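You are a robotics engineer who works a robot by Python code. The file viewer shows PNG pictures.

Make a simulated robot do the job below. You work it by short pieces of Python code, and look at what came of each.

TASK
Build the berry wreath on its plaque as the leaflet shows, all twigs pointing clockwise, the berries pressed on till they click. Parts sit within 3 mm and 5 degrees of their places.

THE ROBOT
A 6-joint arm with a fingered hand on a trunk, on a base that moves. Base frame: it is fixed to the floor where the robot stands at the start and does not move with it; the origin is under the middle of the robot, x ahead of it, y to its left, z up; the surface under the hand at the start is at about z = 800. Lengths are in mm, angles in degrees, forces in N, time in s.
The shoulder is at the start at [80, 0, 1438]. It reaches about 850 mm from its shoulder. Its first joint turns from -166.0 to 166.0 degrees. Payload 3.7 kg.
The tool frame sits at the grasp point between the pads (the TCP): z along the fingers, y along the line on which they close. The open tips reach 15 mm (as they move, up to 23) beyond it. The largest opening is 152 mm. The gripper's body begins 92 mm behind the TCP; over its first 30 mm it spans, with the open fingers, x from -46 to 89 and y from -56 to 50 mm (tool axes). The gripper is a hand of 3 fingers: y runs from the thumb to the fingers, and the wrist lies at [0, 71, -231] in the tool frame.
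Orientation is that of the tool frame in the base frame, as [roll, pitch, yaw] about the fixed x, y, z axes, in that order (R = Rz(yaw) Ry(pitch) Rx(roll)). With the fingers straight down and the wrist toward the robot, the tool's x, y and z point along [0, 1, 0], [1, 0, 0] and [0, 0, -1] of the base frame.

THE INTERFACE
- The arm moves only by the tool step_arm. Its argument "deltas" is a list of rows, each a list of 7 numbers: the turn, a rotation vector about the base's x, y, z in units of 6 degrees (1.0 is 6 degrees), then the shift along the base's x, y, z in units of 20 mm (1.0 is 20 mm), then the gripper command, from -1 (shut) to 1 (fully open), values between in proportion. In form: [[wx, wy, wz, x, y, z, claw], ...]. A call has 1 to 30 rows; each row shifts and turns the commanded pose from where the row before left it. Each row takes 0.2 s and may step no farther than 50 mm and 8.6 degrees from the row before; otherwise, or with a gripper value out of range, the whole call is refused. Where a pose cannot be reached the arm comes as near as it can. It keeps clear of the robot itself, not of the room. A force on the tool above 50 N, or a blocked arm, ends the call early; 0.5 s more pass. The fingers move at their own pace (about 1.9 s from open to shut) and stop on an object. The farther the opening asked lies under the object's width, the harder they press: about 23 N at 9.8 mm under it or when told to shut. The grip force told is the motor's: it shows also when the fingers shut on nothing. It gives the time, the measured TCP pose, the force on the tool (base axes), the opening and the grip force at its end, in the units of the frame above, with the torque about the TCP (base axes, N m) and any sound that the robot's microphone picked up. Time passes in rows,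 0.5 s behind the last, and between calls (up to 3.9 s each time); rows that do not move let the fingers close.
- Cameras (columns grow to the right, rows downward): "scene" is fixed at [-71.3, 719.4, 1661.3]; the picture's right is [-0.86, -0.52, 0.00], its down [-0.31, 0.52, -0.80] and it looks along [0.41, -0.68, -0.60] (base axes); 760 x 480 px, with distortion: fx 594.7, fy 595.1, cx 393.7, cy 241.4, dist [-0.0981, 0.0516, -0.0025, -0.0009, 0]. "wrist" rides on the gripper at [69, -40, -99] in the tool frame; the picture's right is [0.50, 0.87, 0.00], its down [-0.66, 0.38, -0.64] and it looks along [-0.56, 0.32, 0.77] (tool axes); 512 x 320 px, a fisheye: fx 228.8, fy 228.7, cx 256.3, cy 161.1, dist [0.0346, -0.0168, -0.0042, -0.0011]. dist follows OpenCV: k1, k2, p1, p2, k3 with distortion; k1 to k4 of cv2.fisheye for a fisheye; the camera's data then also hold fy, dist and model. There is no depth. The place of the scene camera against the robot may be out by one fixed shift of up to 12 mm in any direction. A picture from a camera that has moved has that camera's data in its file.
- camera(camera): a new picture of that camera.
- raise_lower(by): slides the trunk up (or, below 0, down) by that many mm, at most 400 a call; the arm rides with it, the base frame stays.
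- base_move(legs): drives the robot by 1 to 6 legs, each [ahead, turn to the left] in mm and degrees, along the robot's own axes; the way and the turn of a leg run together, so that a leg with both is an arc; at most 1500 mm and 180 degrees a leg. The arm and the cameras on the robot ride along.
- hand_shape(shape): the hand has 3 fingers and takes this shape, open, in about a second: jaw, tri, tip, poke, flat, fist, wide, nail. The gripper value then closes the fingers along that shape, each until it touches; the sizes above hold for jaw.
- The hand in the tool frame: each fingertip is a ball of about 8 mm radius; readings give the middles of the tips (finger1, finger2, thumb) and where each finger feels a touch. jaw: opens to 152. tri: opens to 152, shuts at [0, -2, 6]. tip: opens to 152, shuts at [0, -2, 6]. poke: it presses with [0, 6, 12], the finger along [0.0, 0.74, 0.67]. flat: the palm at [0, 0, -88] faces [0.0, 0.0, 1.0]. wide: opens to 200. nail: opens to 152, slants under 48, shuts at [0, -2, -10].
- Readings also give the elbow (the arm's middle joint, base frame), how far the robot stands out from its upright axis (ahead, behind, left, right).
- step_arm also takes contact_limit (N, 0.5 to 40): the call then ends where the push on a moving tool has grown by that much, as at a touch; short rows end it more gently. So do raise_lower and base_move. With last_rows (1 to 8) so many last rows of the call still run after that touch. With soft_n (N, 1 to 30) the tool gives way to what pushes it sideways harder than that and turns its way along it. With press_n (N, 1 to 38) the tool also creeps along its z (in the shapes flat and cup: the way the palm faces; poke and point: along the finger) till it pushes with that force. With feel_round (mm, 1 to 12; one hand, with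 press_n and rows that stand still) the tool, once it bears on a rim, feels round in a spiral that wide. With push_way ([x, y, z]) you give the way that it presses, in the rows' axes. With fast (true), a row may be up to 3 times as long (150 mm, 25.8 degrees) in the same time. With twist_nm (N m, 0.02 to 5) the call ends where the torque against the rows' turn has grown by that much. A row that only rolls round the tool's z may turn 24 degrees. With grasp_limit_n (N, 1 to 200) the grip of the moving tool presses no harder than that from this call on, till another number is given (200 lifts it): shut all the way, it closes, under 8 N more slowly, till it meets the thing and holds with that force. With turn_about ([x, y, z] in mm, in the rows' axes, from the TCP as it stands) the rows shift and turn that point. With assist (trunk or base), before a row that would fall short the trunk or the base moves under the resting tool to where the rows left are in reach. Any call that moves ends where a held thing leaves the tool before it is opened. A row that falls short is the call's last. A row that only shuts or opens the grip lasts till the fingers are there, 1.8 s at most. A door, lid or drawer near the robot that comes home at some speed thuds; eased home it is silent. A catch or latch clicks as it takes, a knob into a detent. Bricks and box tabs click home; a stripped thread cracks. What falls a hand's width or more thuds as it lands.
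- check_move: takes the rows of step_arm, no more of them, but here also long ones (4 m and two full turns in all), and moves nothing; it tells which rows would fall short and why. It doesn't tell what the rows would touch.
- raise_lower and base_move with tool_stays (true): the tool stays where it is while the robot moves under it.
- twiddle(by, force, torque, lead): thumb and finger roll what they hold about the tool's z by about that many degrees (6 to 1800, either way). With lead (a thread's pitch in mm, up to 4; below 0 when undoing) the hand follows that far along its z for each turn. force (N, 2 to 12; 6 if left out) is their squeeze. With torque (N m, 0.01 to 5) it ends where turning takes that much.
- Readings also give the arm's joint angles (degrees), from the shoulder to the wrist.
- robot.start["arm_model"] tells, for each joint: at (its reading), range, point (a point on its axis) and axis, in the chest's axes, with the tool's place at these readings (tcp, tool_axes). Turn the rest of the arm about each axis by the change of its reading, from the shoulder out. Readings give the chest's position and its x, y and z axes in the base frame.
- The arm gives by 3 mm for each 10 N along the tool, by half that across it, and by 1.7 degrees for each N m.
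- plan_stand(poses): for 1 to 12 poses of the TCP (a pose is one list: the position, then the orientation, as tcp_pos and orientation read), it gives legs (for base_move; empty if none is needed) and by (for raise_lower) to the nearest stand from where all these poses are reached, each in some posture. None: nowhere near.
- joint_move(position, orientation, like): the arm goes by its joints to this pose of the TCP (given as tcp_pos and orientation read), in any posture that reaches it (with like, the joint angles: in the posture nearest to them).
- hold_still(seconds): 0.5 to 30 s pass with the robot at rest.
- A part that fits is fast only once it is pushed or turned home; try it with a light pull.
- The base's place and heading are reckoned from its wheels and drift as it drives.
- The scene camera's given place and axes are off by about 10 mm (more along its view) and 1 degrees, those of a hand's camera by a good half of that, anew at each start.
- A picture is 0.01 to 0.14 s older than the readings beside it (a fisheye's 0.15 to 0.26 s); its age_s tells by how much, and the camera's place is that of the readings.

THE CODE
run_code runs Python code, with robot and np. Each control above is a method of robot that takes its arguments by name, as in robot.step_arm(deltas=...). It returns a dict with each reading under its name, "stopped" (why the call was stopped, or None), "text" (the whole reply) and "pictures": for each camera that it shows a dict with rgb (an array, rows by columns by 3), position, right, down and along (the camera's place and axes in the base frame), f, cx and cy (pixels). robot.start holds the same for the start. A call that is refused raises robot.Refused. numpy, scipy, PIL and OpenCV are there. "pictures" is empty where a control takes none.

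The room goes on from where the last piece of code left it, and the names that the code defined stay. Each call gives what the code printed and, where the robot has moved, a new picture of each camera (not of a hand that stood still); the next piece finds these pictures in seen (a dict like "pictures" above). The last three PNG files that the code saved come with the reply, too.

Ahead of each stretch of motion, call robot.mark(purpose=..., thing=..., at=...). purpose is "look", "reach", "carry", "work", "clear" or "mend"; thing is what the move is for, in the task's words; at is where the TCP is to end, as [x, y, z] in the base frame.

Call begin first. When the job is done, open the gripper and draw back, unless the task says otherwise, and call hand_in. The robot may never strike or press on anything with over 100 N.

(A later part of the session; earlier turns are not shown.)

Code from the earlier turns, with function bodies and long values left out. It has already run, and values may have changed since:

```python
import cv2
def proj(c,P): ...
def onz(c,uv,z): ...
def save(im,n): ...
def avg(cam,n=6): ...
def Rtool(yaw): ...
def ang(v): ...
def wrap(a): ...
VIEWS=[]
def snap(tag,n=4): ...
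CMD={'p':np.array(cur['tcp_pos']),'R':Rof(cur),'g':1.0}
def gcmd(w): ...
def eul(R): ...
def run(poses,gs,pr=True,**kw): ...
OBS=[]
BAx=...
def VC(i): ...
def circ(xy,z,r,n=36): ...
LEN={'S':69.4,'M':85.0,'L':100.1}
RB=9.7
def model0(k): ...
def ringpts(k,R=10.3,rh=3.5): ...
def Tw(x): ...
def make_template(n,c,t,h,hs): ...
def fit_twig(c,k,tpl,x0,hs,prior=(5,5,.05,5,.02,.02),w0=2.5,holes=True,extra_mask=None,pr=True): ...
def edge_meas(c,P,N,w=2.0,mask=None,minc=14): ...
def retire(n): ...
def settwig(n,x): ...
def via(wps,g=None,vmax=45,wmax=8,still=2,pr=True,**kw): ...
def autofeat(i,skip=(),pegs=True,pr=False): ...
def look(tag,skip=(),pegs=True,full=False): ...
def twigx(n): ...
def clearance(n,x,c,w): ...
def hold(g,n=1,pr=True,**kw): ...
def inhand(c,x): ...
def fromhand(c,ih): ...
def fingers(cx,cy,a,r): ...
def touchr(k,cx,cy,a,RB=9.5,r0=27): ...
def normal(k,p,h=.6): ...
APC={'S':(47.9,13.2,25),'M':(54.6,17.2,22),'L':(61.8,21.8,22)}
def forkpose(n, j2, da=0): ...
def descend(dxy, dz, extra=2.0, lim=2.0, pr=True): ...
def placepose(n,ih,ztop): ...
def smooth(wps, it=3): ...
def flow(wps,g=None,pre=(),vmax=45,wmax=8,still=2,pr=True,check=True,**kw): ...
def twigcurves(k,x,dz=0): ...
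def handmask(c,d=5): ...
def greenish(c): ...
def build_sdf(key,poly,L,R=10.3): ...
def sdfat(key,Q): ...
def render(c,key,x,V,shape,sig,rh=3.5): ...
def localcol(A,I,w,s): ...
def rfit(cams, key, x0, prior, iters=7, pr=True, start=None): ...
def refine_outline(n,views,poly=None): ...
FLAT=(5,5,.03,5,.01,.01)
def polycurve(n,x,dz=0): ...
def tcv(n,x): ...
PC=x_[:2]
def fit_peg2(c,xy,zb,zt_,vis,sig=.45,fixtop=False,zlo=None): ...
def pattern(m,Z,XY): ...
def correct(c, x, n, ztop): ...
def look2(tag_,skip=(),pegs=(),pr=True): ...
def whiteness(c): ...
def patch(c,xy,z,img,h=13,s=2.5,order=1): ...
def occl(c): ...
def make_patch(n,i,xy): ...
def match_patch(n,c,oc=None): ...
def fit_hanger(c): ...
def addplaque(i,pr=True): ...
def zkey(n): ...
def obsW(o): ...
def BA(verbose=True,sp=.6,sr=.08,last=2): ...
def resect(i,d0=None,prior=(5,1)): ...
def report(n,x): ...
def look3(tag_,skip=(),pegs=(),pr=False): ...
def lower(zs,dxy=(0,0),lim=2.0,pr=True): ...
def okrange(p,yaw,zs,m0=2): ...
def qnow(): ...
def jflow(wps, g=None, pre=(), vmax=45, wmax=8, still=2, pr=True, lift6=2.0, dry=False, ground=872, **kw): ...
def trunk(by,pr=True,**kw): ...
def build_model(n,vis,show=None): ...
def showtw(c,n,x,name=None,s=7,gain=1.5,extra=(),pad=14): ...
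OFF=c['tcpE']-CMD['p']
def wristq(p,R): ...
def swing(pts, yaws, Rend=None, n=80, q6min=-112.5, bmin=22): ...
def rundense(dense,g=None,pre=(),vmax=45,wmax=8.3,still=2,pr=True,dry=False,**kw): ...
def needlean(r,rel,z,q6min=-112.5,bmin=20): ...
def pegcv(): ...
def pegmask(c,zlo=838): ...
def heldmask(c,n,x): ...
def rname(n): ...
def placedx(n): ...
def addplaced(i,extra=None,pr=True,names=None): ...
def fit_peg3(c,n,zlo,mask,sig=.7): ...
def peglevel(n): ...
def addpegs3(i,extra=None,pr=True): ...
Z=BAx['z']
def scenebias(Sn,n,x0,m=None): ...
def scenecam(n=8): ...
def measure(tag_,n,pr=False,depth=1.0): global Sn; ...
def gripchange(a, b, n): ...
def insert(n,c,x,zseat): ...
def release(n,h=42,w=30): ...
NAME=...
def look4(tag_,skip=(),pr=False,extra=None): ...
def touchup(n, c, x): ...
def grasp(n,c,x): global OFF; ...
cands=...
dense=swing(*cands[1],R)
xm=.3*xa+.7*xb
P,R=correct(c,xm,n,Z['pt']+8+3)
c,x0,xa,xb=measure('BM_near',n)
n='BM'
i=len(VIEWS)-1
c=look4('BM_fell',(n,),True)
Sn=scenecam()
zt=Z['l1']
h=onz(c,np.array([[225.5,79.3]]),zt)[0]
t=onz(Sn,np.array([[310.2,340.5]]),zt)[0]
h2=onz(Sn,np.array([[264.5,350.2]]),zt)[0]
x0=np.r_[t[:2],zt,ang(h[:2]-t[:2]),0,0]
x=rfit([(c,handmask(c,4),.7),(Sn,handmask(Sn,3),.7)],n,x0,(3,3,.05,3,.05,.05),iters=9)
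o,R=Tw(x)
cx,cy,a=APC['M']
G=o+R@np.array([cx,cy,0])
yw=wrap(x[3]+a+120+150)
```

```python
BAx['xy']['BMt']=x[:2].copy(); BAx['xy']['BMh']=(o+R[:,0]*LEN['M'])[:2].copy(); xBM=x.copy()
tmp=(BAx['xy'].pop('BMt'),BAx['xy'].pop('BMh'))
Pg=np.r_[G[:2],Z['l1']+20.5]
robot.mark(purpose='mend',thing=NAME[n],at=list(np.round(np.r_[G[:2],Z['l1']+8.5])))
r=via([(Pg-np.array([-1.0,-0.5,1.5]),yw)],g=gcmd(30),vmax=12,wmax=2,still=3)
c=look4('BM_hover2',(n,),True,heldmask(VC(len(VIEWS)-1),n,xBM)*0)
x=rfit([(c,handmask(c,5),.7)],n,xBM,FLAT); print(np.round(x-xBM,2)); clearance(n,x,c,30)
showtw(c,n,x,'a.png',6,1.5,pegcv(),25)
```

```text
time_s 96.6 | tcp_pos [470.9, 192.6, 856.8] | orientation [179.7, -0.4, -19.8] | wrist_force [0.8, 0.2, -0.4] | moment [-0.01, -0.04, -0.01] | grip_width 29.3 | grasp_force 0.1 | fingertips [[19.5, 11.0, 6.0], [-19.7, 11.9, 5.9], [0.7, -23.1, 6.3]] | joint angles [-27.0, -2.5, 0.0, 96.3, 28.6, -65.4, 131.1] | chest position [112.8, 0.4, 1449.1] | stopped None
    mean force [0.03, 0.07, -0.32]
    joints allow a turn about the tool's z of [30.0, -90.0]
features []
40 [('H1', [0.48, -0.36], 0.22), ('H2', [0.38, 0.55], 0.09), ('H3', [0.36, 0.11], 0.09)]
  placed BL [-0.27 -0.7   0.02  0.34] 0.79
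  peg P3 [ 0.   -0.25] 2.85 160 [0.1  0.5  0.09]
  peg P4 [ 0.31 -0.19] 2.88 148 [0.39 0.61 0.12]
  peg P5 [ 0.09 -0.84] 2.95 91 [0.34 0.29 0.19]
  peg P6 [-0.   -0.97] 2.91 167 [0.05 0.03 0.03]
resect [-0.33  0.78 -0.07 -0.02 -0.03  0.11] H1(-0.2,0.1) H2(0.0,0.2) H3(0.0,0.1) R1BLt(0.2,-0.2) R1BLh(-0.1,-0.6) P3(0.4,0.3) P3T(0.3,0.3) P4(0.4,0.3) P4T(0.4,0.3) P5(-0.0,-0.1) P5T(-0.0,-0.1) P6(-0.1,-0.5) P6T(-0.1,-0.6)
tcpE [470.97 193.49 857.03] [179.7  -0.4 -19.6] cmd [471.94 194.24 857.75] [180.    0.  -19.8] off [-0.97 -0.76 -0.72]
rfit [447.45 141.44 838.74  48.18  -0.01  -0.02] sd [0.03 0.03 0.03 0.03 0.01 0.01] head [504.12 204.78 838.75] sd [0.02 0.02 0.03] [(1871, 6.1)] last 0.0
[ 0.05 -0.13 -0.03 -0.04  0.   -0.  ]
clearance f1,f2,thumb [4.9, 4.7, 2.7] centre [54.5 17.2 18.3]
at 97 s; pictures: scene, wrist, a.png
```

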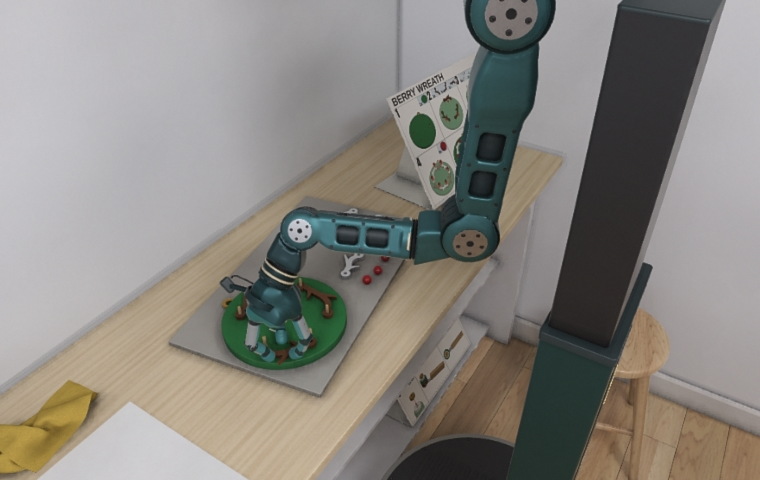

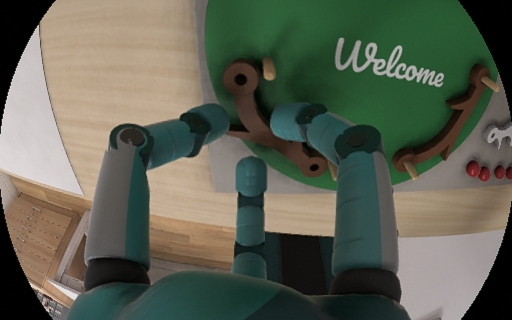

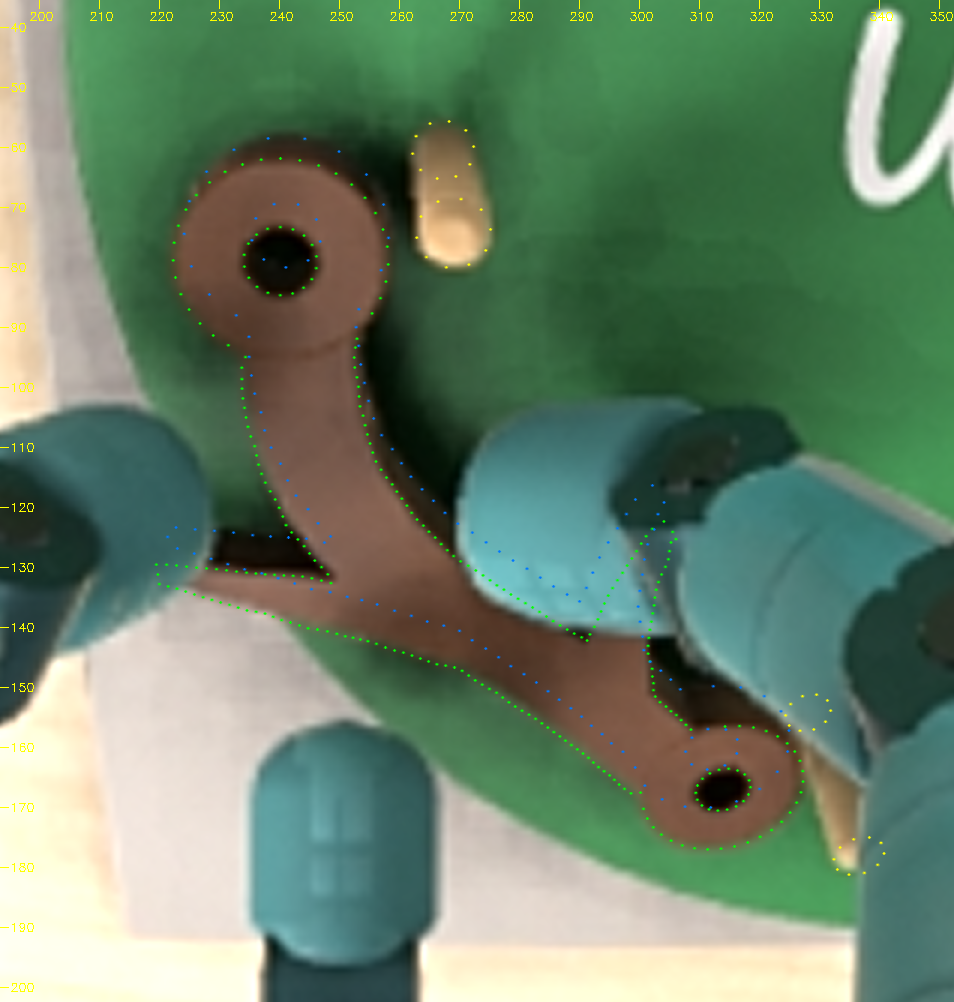

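```python
def grasp(n,c,x,top=8.2,ret=True):
    global OFF
    o,R=Tw(x); cx,cy,a=APC[n[1]]; want=o+R@np.array([cx,cy,0]); OFF=c['tcpE']-CMD['p']; h=c['tcpE'][2]-x[2]
    r=descend(want[:2]-c['tcpE'][:2],h-top,extra=.1)
    snap(n+'_down'); c=VC(len(VIEWS)-1); x1=x.copy(); x1[2]=c['tcpE'][2]-top
    x1=rfit([(c,handmask(c,5),.7)],n,x1,(5,5,1.5,5,.01,.01)); clearance(n,x1,c,30); o,R=Tw(x1); rel=R.T@(c['tcpE']-o)
    if np.hypot(rel[0]-cx,rel[1]-cy)>2.2 or rel[2]>9.3: print('not closing'); return c,x1
    if ret: retire(n)
    r=hold(-1.0,5,grasp_limit_n=7)
    snap(n+'_shut'); c=VC(len(VIEWS)-1); x1[2]=c['tcpE'][2]-rel[2]; x1=rfit([(c,handmask(c,5),.7)],n,x1,(5,5,1.5,5,.01,.01),iters=10)
    print('in hand',inhand(c,x1)[0])
    return c,x1
c,x=grasp(n,c,x,8.0,False)
showtw(c,n,x,'a.png',6,1.5,pegcv(),25)
```

```text
time_s 97.9 | tcp_pos [472.7, 194.3, 845.7] | orientation [179.7, -0.3, -19.9] | wrist_force [0.1, 0.3, -1.1] | moment [-0.03, -0.01, 0.0] | grip_width 29.3 | grasp_force 0.1 | fingertips [[19.5, 11.0, 6.0], [-19.7, 11.9, 5.9], [0.7, -23.1, 6.3]] | joint angles [-27.0, -2.2, 0.0, 93.7, 29.1, -63.4, 130.0] | chest position [112.8, 0.4, 1449.1] | stopped None
    joints allow a turn about the tool's z of [30.0, -90.0]
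rfit [447.47 141.35 836.89  47.98  -0.    -0.03] sd [0.04 0.02 0.05 0.02 0.01 0.01] head [504.37 204.49 836.89] sd [0.03 0.02 0.05] [(2284, 5.7)] last 0.01
clearance f1,f2,thumb [5.4, 3.9, 3.7] centre [55.5 16.8  9.2]
time_s 100.0 | tcp_pos [472.6, 194.4, 846.0] | orientation [179.8, -0.3, -19.8] | wrist_force [0.4, 0.7, 0.7] | moment [-0.01, -0.01, 0.0] | grip_width 16.4 | grasp_force 6.9 | fingertips [[14.8, 9.0, 6.6], [-13.0, 7.6, 5.1], [-0.4, -12.8, 4.9]] | joint angles [-27.0, -2.3, 0.0, 93.8, 29.1, -63.4, 129.9] | chest position [112.6, 0.4, 1449.1] | stopped None
    mean force [-0.02, 0.16, 0.68]
    touch [[10.1, 7.5, 8.4], [-7.8, 6.9, 8.3], [1.4, -8.6, 8.4]]
    joints allow a turn about the tool's z of [30.0, -90.0]
rfit [446.88 142.06 838.54  45.84  -0.    -0.03] sd [0.05 0.03 0.06 0.03 0.01 0.01] head [506.1  203.03 838.54] sd [0.04 0.02 0.07] [(1478, 5.6)] last 0.01
in hand [-6.17455019 57.24676482  8.04977414]
at 100 s; pictures: scene, wrist, a.png
```

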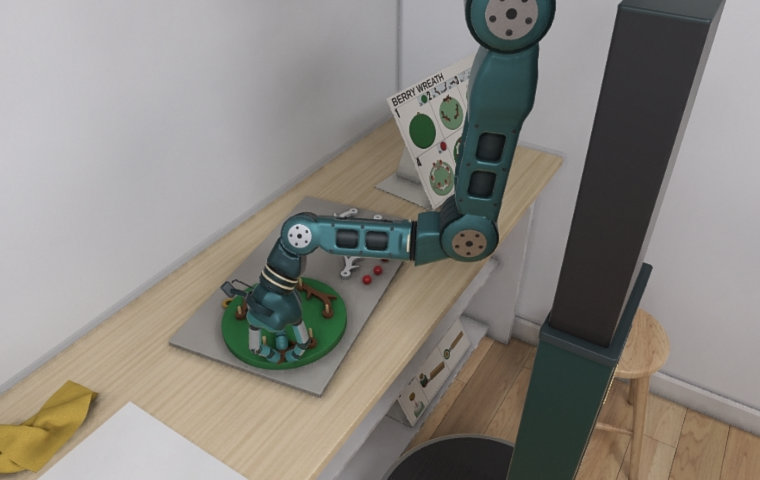

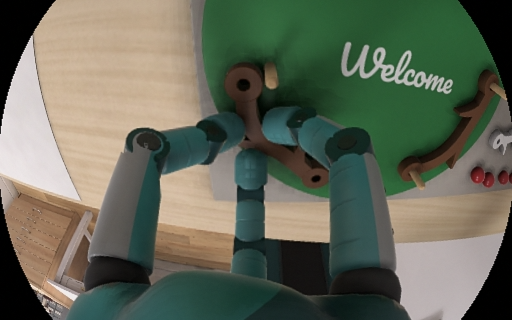

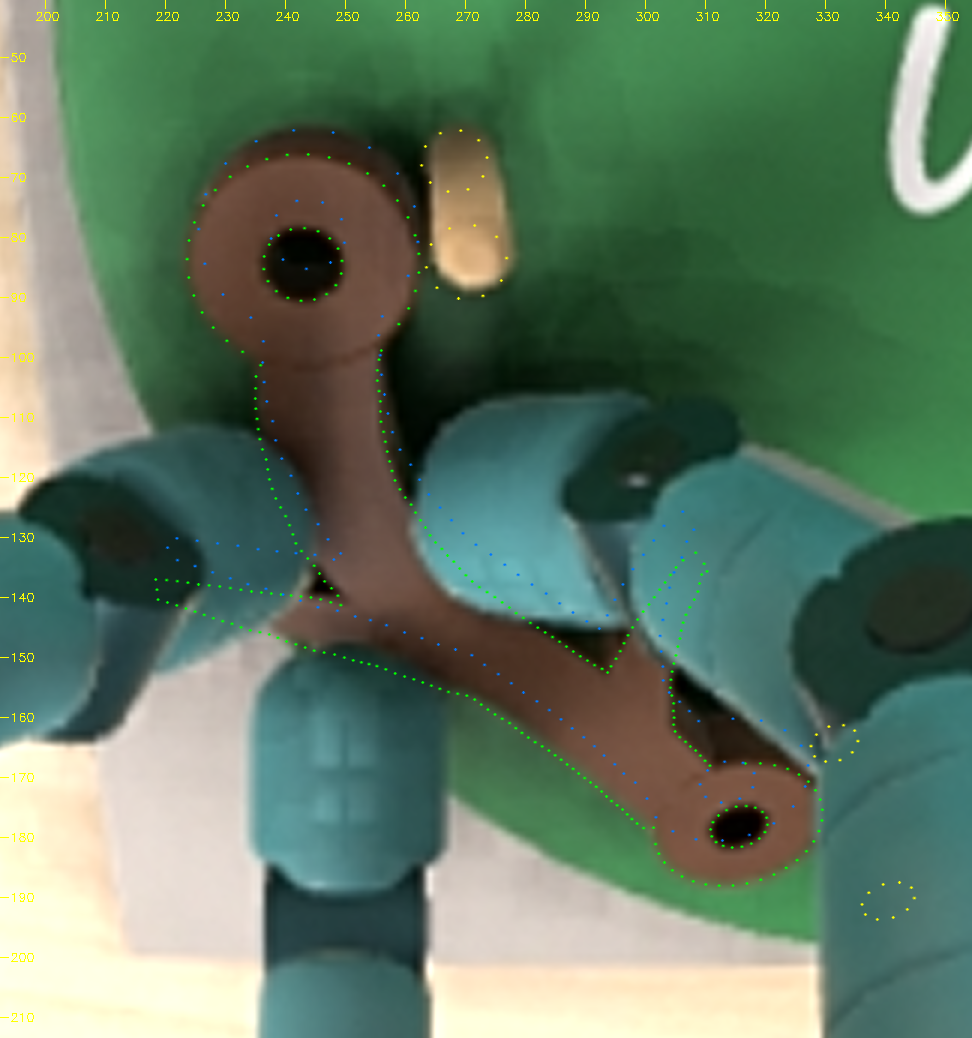

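```python
IH=inhand(c,x)
pS=CMD['p'].copy(); RS=CMD['R']; out_=np.array([-.7,.7,0])
robot.mark(purpose='mend',thing=NAME[n],at=list(np.round(pS+[0,0,41])))
r=run([(pS+[0,0,dz]+out_*min(1.5,dz/4),RS) for dz in (3,8,15,25,35,41,41,41,41)],-1)
def refit(n,c,dzs=(0,-3,-6,-8)):
    x00=fromhand(c,IH); res=[]
    for dz in dzs:
        x0=x00.copy(); x0[2]+=dz
        res.append(rfit([(c,handmask(c,4),.7)],n,x0,(3,3,3,3,3,3),iters=10))
    return res
snap('BM_up2'); c=VC(len(VIEWS)-1); res=refit(n,c)
showtw(c,n,res[2],'a.png',6,1.5,pegcv(),25)
```

```text
time_s 101.9 | tcp_pos [470.8, 194.8, 887.7] | orientation [179.7, -0.4, -19.8] | wrist_force [0.6, 0.1, 0.1] | moment [0.0, 0.03, -0.03] | grip_width 14.7 | grasp_force 7.0 | fingertips [[12.3, 7.2, 4.7], [-12.4, 6.9, 3.9], [-0.2, -10.3, 4.1]] | joint angles [-27.3, -2.5, 0.0, 102.8, 27.2, -71.0, 134.7] | chest position [112.8, 0.5, 1449.1] | stopped None
    mean force [-0.16, 0.03, 0.4]
    touch [[8.1, 9.8, 14.1], [-8.1, 9.4, 14.5], [0.6, -10.0, 12.7]]
    joints allow a turn about the tool's z of [30.0, -70.0]
rfit [444.89 144.03 878.5   44.74   3.07  -4.18] sd [0.07 0.04 0.08 0.05 0.15 0.29] head [505.19 203.77 873.95] sd [0.1  0.04 0.27] [(1404, 8.0)] last 0.13
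rfit [444.94 144.04 878.55  44.7    2.95  -4.39] sd [0.07 0.04 0.08 0.05 0.15 0.29] head [505.28 203.75 874.17] sd [0.1  0.04 0.27] [(1407, 7.9)] last 0.01
rfit [445.01 144.1  878.33  44.58   2.22  -4.55] sd [0.07 0.04 0.09 0.05 0.16 0.31] head [505.51 203.71 875.04] sd [0.1  0.04 0.27] [(1415, 7.9)] last 0.55
rfit [444.48 144.68 873.31  43.58  -2.1    0.07] sd [0.12 0.08 0.17 0.08 0.2  0.48] head [506.01 203.24 876.43] sd [0.13 0.05 0.35] [(1340, 9.6)] last 0.19
at 102 s; pictures: scene, wrist, a.png
```

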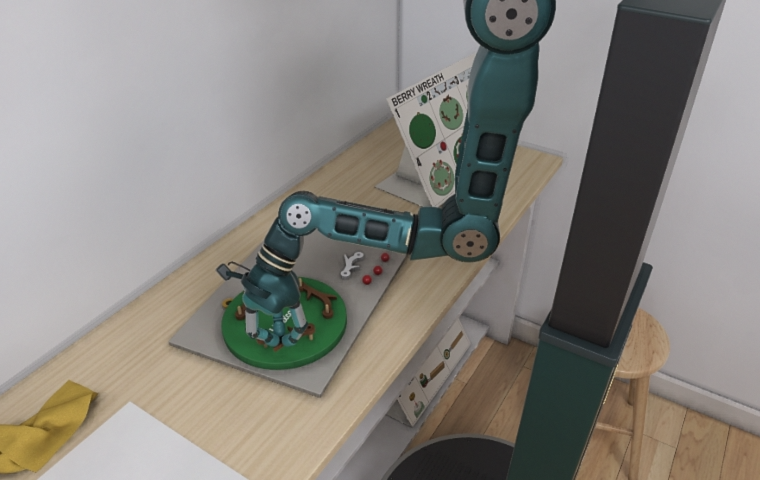

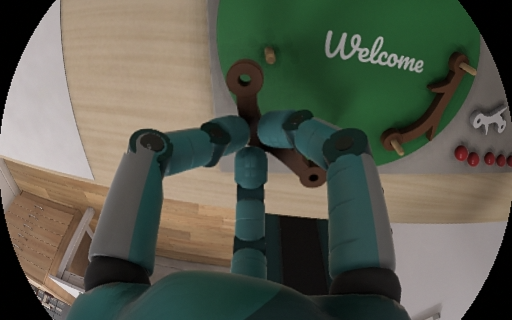

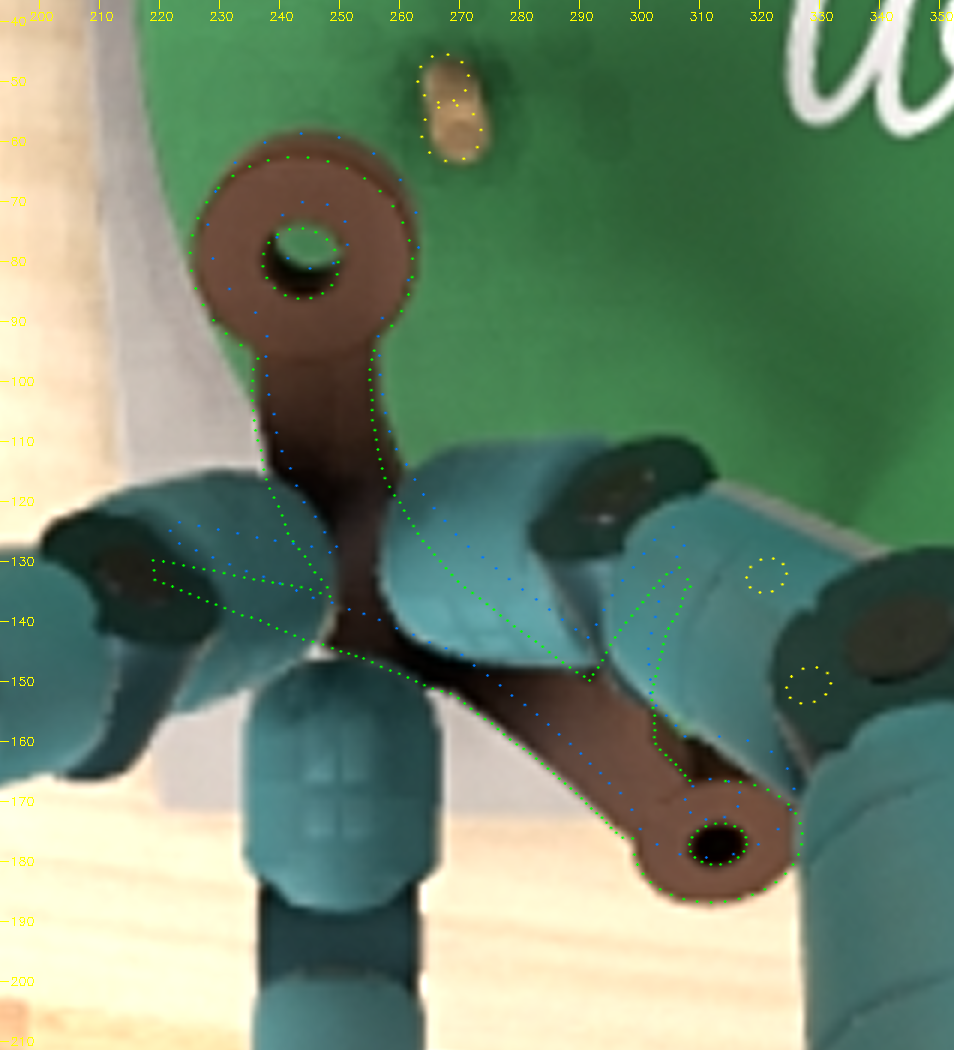

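```python
IH=inhand(c,res[1]); VIEWS.pop()
c,x0,xa,xb=measure('BM_up2',n)
xm=.3*xa+.7*xb; IH=inhand(c,xm)
P,R=correct(c,xm,n,Z['pt']+8+4); print(P,eul(R))
robot.mark(purpose='carry',thing=NAME[n],at=list(np.round(P)))
r=via([(P+[0,0,3],R),(P,R)],vmax=7,wmax=2,still=3)
c,x0,xa,xb=measure('BM_near2',n)
```

```text
resect [-0.14  0.74 -0.11  0.   -0.03  0.08] WSt(0.1,0.1) H1(-0.1,0.1) H2(0.1,0.2) H3(0.1,0.1) R1BLt(0.1,-0.3) R1BLh(-0.3,-0.6) P3(0.3,0.1) P3T(0.3,0.1) P6(-0.1,-0.4) P6T(-0.1,-0.4)
tcpE [470.72 195.27 887.71] [179.8  -0.4 -19.7] cmd [470.96 195.4  888.45] [180.    0.  -19.8] off [-0.24 -0.14 -0.74]
by grip: hole mouths minus pegs: tail [-10.49  13.18] head [-10.37  12.82] over peg tops [13.49  9.15]
rfit [444.88 144.77 878.44  44.78   3.01  -4.4 ] sd [0.06 0.04 0.08 0.05 0.15 0.27] head [505.13 204.57 873.98] sd [0.1  0.04 0.26] [(1448, 8.2)] last 0.03
hole mouths minus pegs: tail [-10.5  13.2] head [-10.38  12.83] over peg tops [13.51  9.04]
rfit [444.91 144.8  878.46  44.8    3.12  -4.29] sd [0.05 0.04 0.06 0.04 0.11 0.25] head [505.13 204.6  873.84] sd [0.06 0.03 0.18] [(1455, 8.2), (305, 5.4)] last 0.05
hole mouths minus pegs: tail [-10.49  13.22] head [-10.4   12.87] over peg tops [13.53  8.9 ]
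[481.68013694 180.48594685 883.1487733 ] [-175.4    2.6  -19.6]
time_s 103.6 | tcp_pos [480.8, 181.1, 883.3] | orientation [-175.6, 2.4, -19.8] | wrist_force [0.3, -0.3, 0.1] | moment [0.01, 0.02, 0.0] | grip_width 14.7 | grasp_force 7.2 | fingertips [[12.3, 7.2, 4.7], [-12.4, 6.9, 3.9], [-0.2, -10.3, 4.1]] | joint angles [-19.4, -2.6, 0.0, 100.4, 36.4, -71.6, 126.5] | chest position [112.8, 0.4, 1449.1] | stopped None
    mean force [0.17, -0.04, -0.25]
    touch [[8.1, 10.5, 13.4], [-7.3, 9.7, 13.7], [0.2, -10.1, 12.9]]
    joints allow a turn about the tool's z of [30.0, -70.0]
resect [ 0.14  0.73 -0.59  0.05 -0.04  0.11] WSt(0.0,-0.0) H1(-0.1,0.2) H2(0.1,0.1) H3(0.1,0.0) R1BLt(0.1,-0.4) R1BLh(-0.8,-0.4) P3(0.4,0.2) P3T(0.5,0.2)
tcpE [481.22 180.69 882.11] [-175.6    2.4  -19.6] cmd [481.68 180.49 883.15] [-175.4    2.6  -19.6] off [-0.46  0.21 -1.04]
by grip: hole mouths minus pegs: tail [-0.37  0.43] head [-0.32  0.3 ] over peg tops [3.74 3.58]
rfit [455.1  131.24 868.62  44.89   0.18   0.62] sd [0.07 0.04 0.08 0.06 0.14 0.29] head [515.31 191.23 868.35] sd [0.1  0.05 0.26] [(1424, 6.6)] last 0.01
hole mouths minus pegs: tail [-0.49  0.43] head [-0.41  0.27] over peg tops [3.65 3.38]
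rfit [455.25 131.27 868.8   44.83   0.     0.63] sd [0.04 0.03 0.05 0.04 0.07 0.19] head [515.53 191.2  868.79] sd [0.05 0.04 0.12] [(1429, 6.6), (317, 5.5)] last 0.0
hole mouths minus pegs: tail [-0.32  0.48] head [-0.18  0.26] over peg tops [3.83 3.82]
at 104 s; pictures: scene, wrist, a.png, b.png
```

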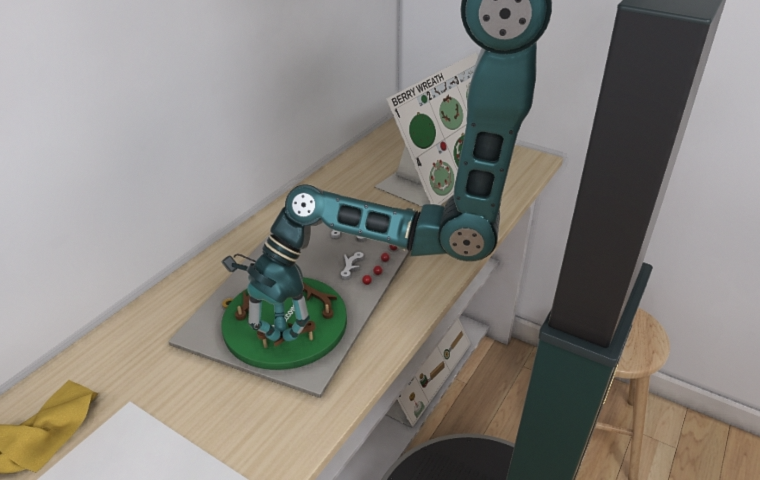

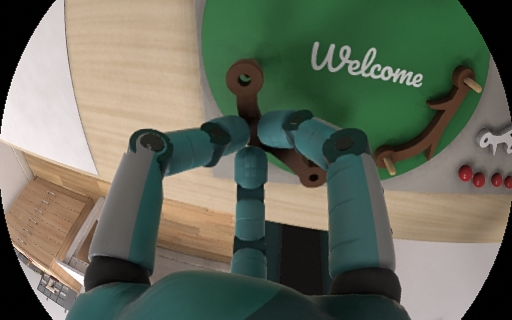

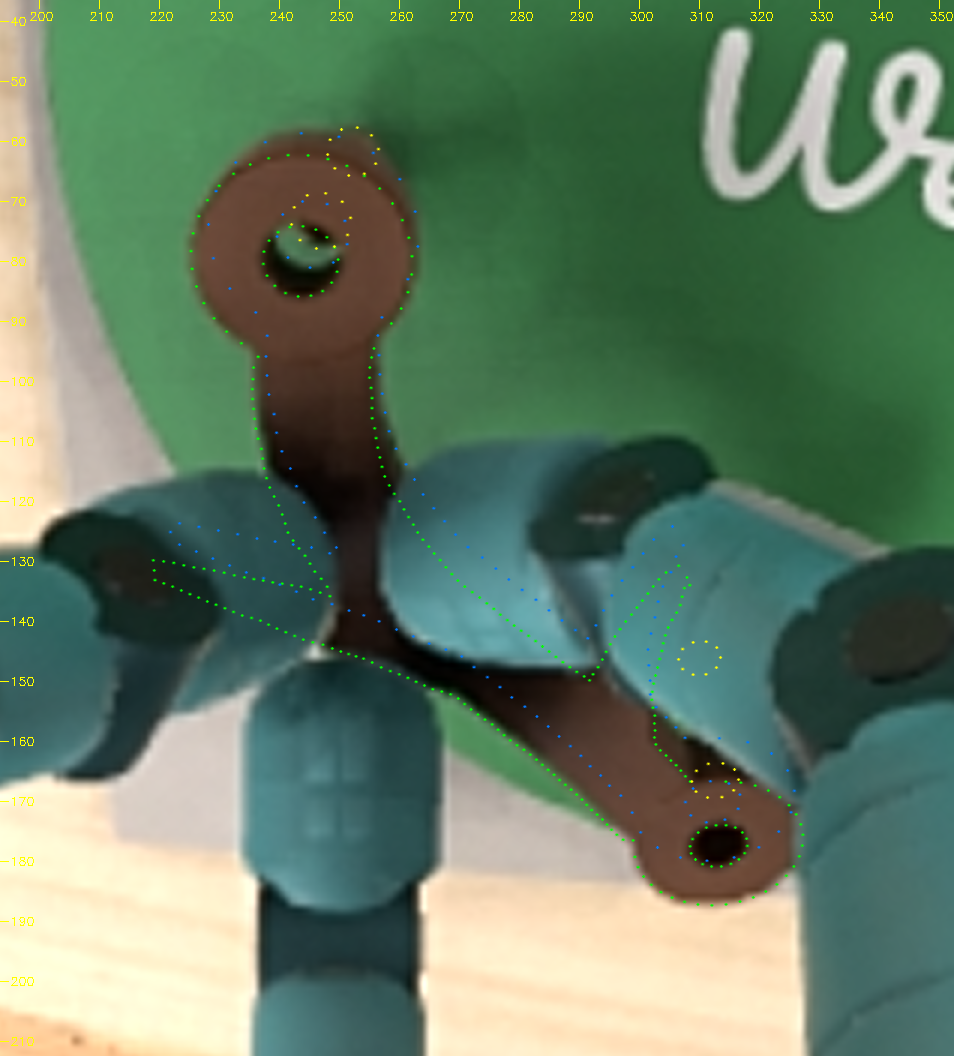

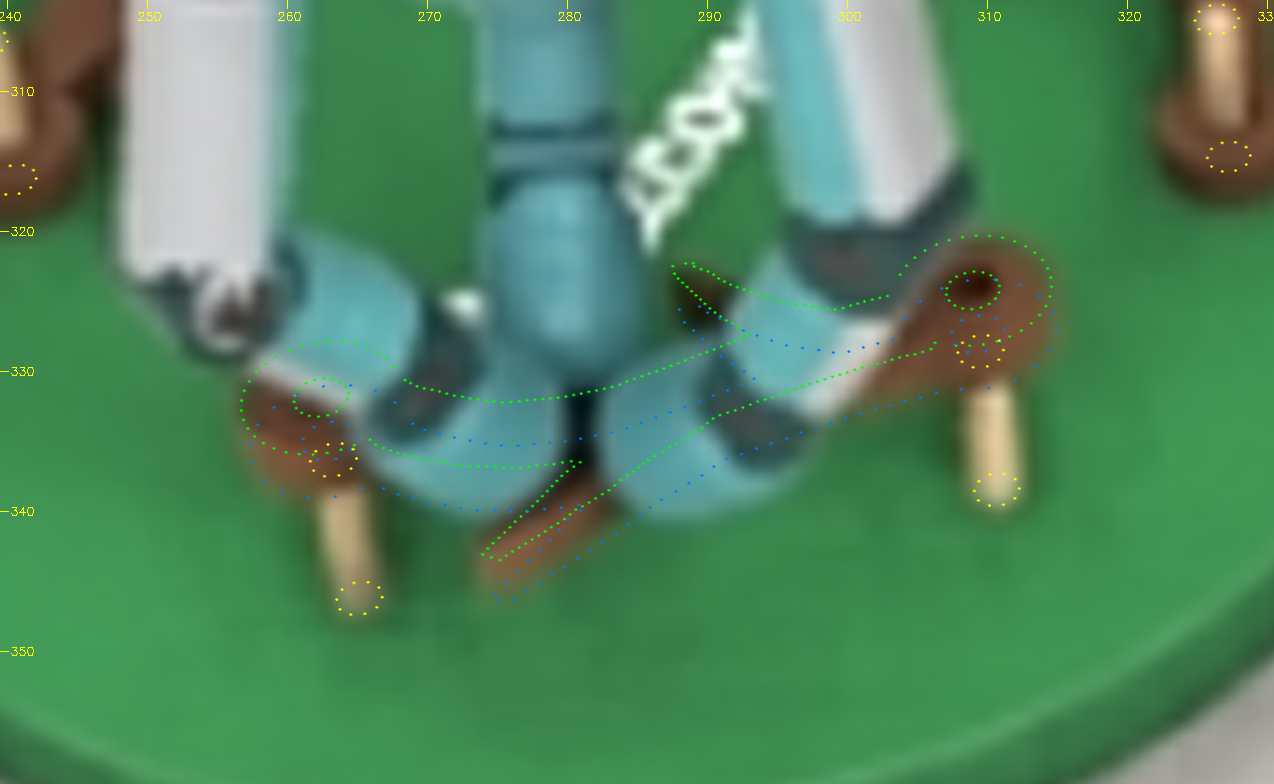

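```python
xm=.3*xa+.7*xb; IH=inhand(c,xm)
P,R=correct(c,xm,n,Z['pt']+8+1.5); print(P-CMD['p'],eul(R))
r=via([(P,CMD['R'])],vmax=3,wmax=1,still=3)
c,x0,xa,xb=measure('BM_near3',n)
```

```text
[ 0.08182624 -0.22621861 -2.40551324] [-175.6    2.   -19.4]
time_s 104.5 | tcp_pos [481.5, 181.1, 879.9] | orientation [-175.7, 2.5, -19.6] | wrist_force [0.2, 0.0, 0.4] | moment [0.01, -0.01, -0.01] | grip_width 14.7 | grasp_force 7.4 | fingertips [[12.3, 7.2, 4.7], [-12.4, 6.9, 3.9], [-0.2, -10.3, 4.1]] | joint angles [-19.4, -2.6, 0.0, 99.9, 36.5, -71.3, 126.2] | chest position [112.8, 0.5, 1449.1] | stopped None
    mean force [0.26, -0.16, -0.16]
    touch [[8.2, 10.2, 14.2], [-7.3, 9.8, 14.9], [-1.0, -9.7, 14.2]]
    joints allow a turn about the tool's z of [30.0, -70.0]
resect [-0.14  0.13 -0.41  0.04 -0.04  0.06] WSt(-0.0,0.1) H1(-0.1,0.2) H2(0.1,0.1) H3(0.1,0.0) R1BLt(0.1,-0.5) R1BLh(-0.7,-0.5) P3(0.4,0.3) P3T(0.5,0.3)
tcpE [481.01 180.45 879.66] [-175.7    2.5  -19.6] cmd [481.76 180.26 880.74] [-175.4    2.6  -19.6] off [-0.75  0.19 -1.08]
by grip: hole mouths minus pegs: tail [-0.56  0.18] head [-0.49  0.03] over peg tops [1.42 1.19]
rfit [454.98 130.95 866.32  44.94   0.25   0.67] sd [0.06 0.04 0.08 0.06 0.14 0.28] head [515.15 190.99 865.95] sd [0.1  0.05 0.25] [(1427, 6.7)] last 0.02
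hole mouths minus pegs: tail [-0.62  0.15] head [-0.59  0.03] over peg tops [1.35 0.98]
rfit [455.11 130.99 866.48  44.88   0.06   0.58] sd [0.05 0.03 0.05 0.04 0.09 0.23] head [515.35 190.96 866.38] sd [0.06 0.04 0.15] [(1426, 6.7), (317, 5.5)] last 0.07
hole mouths minus pegs: tail [-0.46  0.19] head [-0.37  0.01] over peg tops [1.51 1.41]
at 105 s; pictures: scene, wrist, a.png, b.png
```

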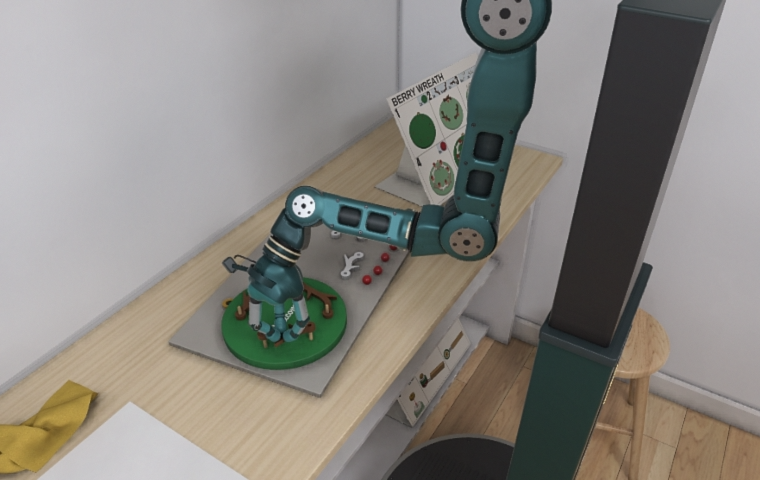

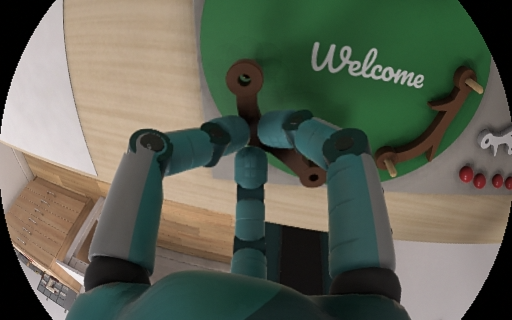

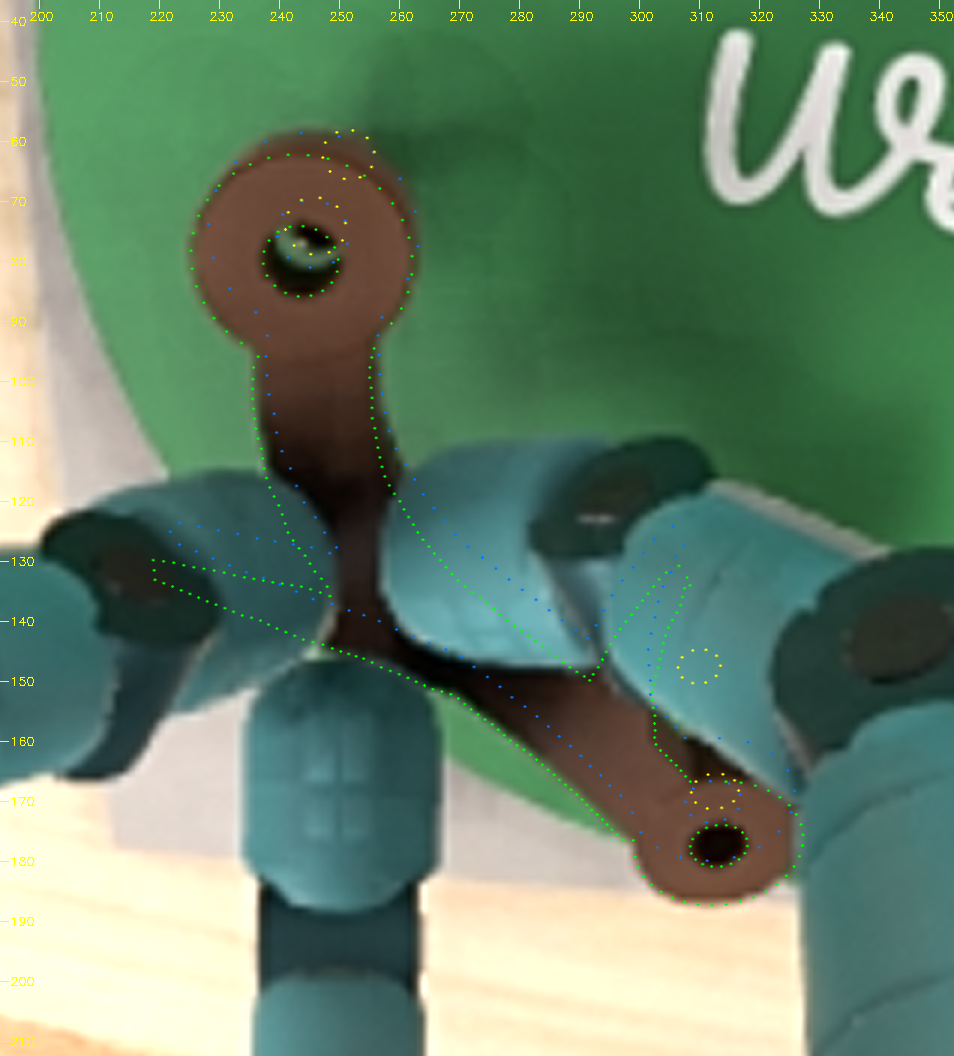

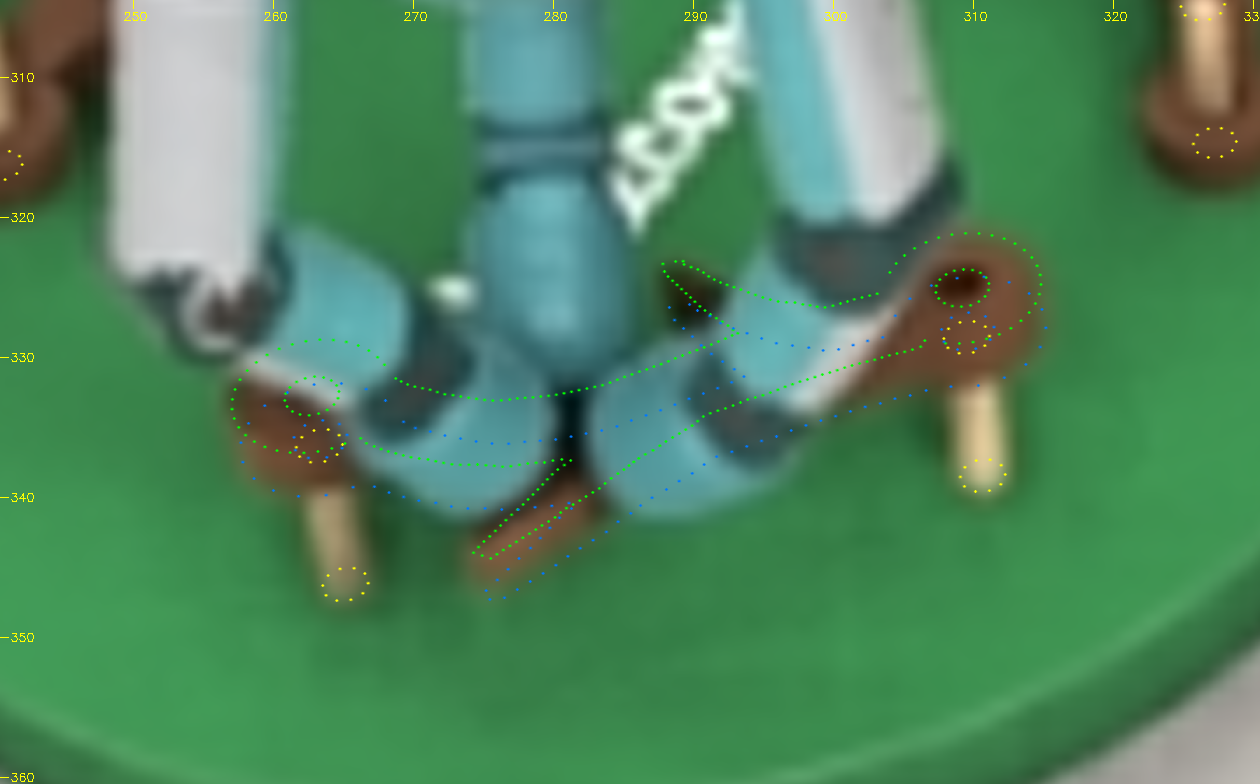

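```python
cw=avg('wrist',16)
o,R=Tw(xb); hd=o+R[:,0]*LEN['M']
c2=dict(c); c2['rgb']=cw['rgb']
cv=[circ(BAx['xy']['P6'],Z['pt'],3),circ(BAx['xy']['P6'],Z['pt'],2.2),circ(hd[:2],hd[2]-8,3.5),circ(hd[:2],hd[2],3.5)]
I=np.clip((c2['rgb']/255.)**.6*255*1.3,0,255); c2['rgb']=I
from PIL import Image, ImageDraw
s=36; x0_,y0_,x1_,y1_=232,66,258,90
im=cv2.resize(np.uint8(I[y0_:y1_,x0_:x1_]),None,fx=s,fy=s,interpolation=cv2.INTER_CUBIC)
for P_,col in zip(cv,[(255,255,0),(255,128,0),(0,128,255),(0,255,0)]):
    for u in proj(c,P_): cv2.circle(im,(int((u[0]-x0_+.5)*s),int((u[1]-y0_+.5)*s)),3,col,-1)
save(im,'a.png')
```

```text
(c, x0, y0, x1, y1, s, curves, gain=1.3)
at 105 s; pictures: a.png
```

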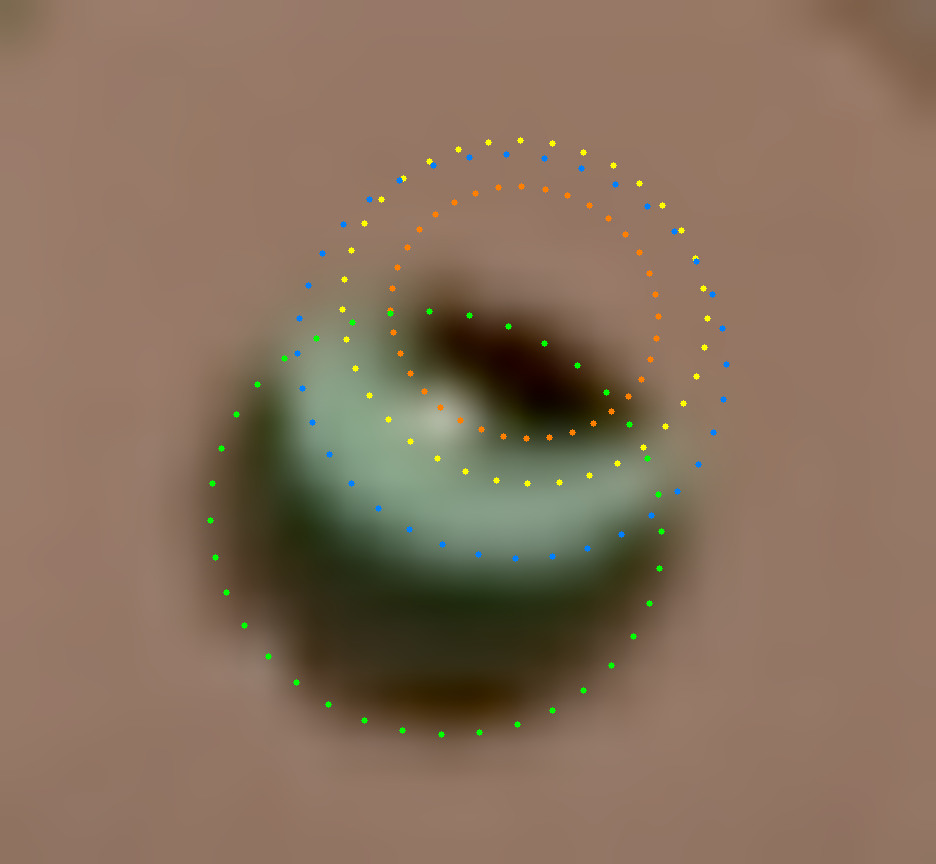

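```python
xm=.3*xa+.7*xb; IH=inhand(c,xm)
robot.mark(purpose='carry',thing=NAME[n],at=list(np.round(CMD['p']-[0,0,28])))
ok=insert(n,c,xm,Z['l1'])
print(ok)
if ok:
    snap('BM_seat'); c=VC(len(VIEWS)-1); Sn=scenecam(); x0=fromhand(c,IH)
    xs=rfit([(c,np.maximum(handmask(c,3),pegmask(c,x0[2])),.7),(Sn,np.maximum(handmask(Sn,3),pegmask(Sn,x0[2])),.7)],n,x0,(2,2,2,2,2,2),iters=8); report(n,xs)
    showtw(Sn,n,xs,'b.png',14,1.5,pegcv(),16)
```

```text
time_s 106.7 | tcp_pos [482.5, 180.8, 871.3] | orientation [-175.7, 2.5, -19.6] | wrist_force [0.2, -1.1, 0.5] | moment [-0.04, 0.0, 0.01] | grip_width 14.6 | grasp_force 7.3 | fingertips [[12.3, 7.2, 4.7], [-12.4, 6.9, 3.9], [-0.2, -10.3, 4.1]] | joint angles [-19.4, -2.6, 0.0, 98.2, 36.8, -70.0, 125.2] | chest position [112.8, 0.4, 1449.1] | stopped None
    touch [[8.4, 9.6, 13.7], [-6.8, 9.3, 13.8], [0.2, -9.7, 12.7]]
    joints allow a turn about the tool's z of [30.0, -70.0]
grip change px 0.93
time_s 109.1 | tcp_pos [481.2, 180.5, 852.0] | orientation [-175.7, 2.4, -19.6] | wrist_force [-0.9, -0.3, 1.5] | moment [-0.03, 0.0, 0.0] | grip_width 14.6 | grasp_force 6.6 | fingertips [[12.3, 7.2, 4.7], [-12.4, 6.9, 3.9], [-0.2, -10.3, 4.1]] | joint angles [-19.4, -2.3, 0.0, 93.4, 37.9, -66.3, 122.1] | chest position [113.0, 0.4, 1448.7] | stopped None
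    touch [[7.6, 9.4, 13.2], [-8.2, 9.8, 14.8], [4.4, -9.2, 12.7]]
    joints allow a turn about the tool's z of [30.0, -90.0]
True
rfit [454.51 130.91 839.22  44.48   0.18  -1.64] sd [0.05 0.04 0.08 0.05 0.1  0.2 ] head [515.16 190.47 838.95] sd [0.05 0.03 0.15] [(1055, 4.9), (247, 5.0)] last 0.05
hole mouths minus pegs: tail [-0.86 -0.11] head [-0.35 -0.71] over peg tops [-25.75 -26.01]
at 109 s; pictures: scene, wrist, a.png, b.png
```

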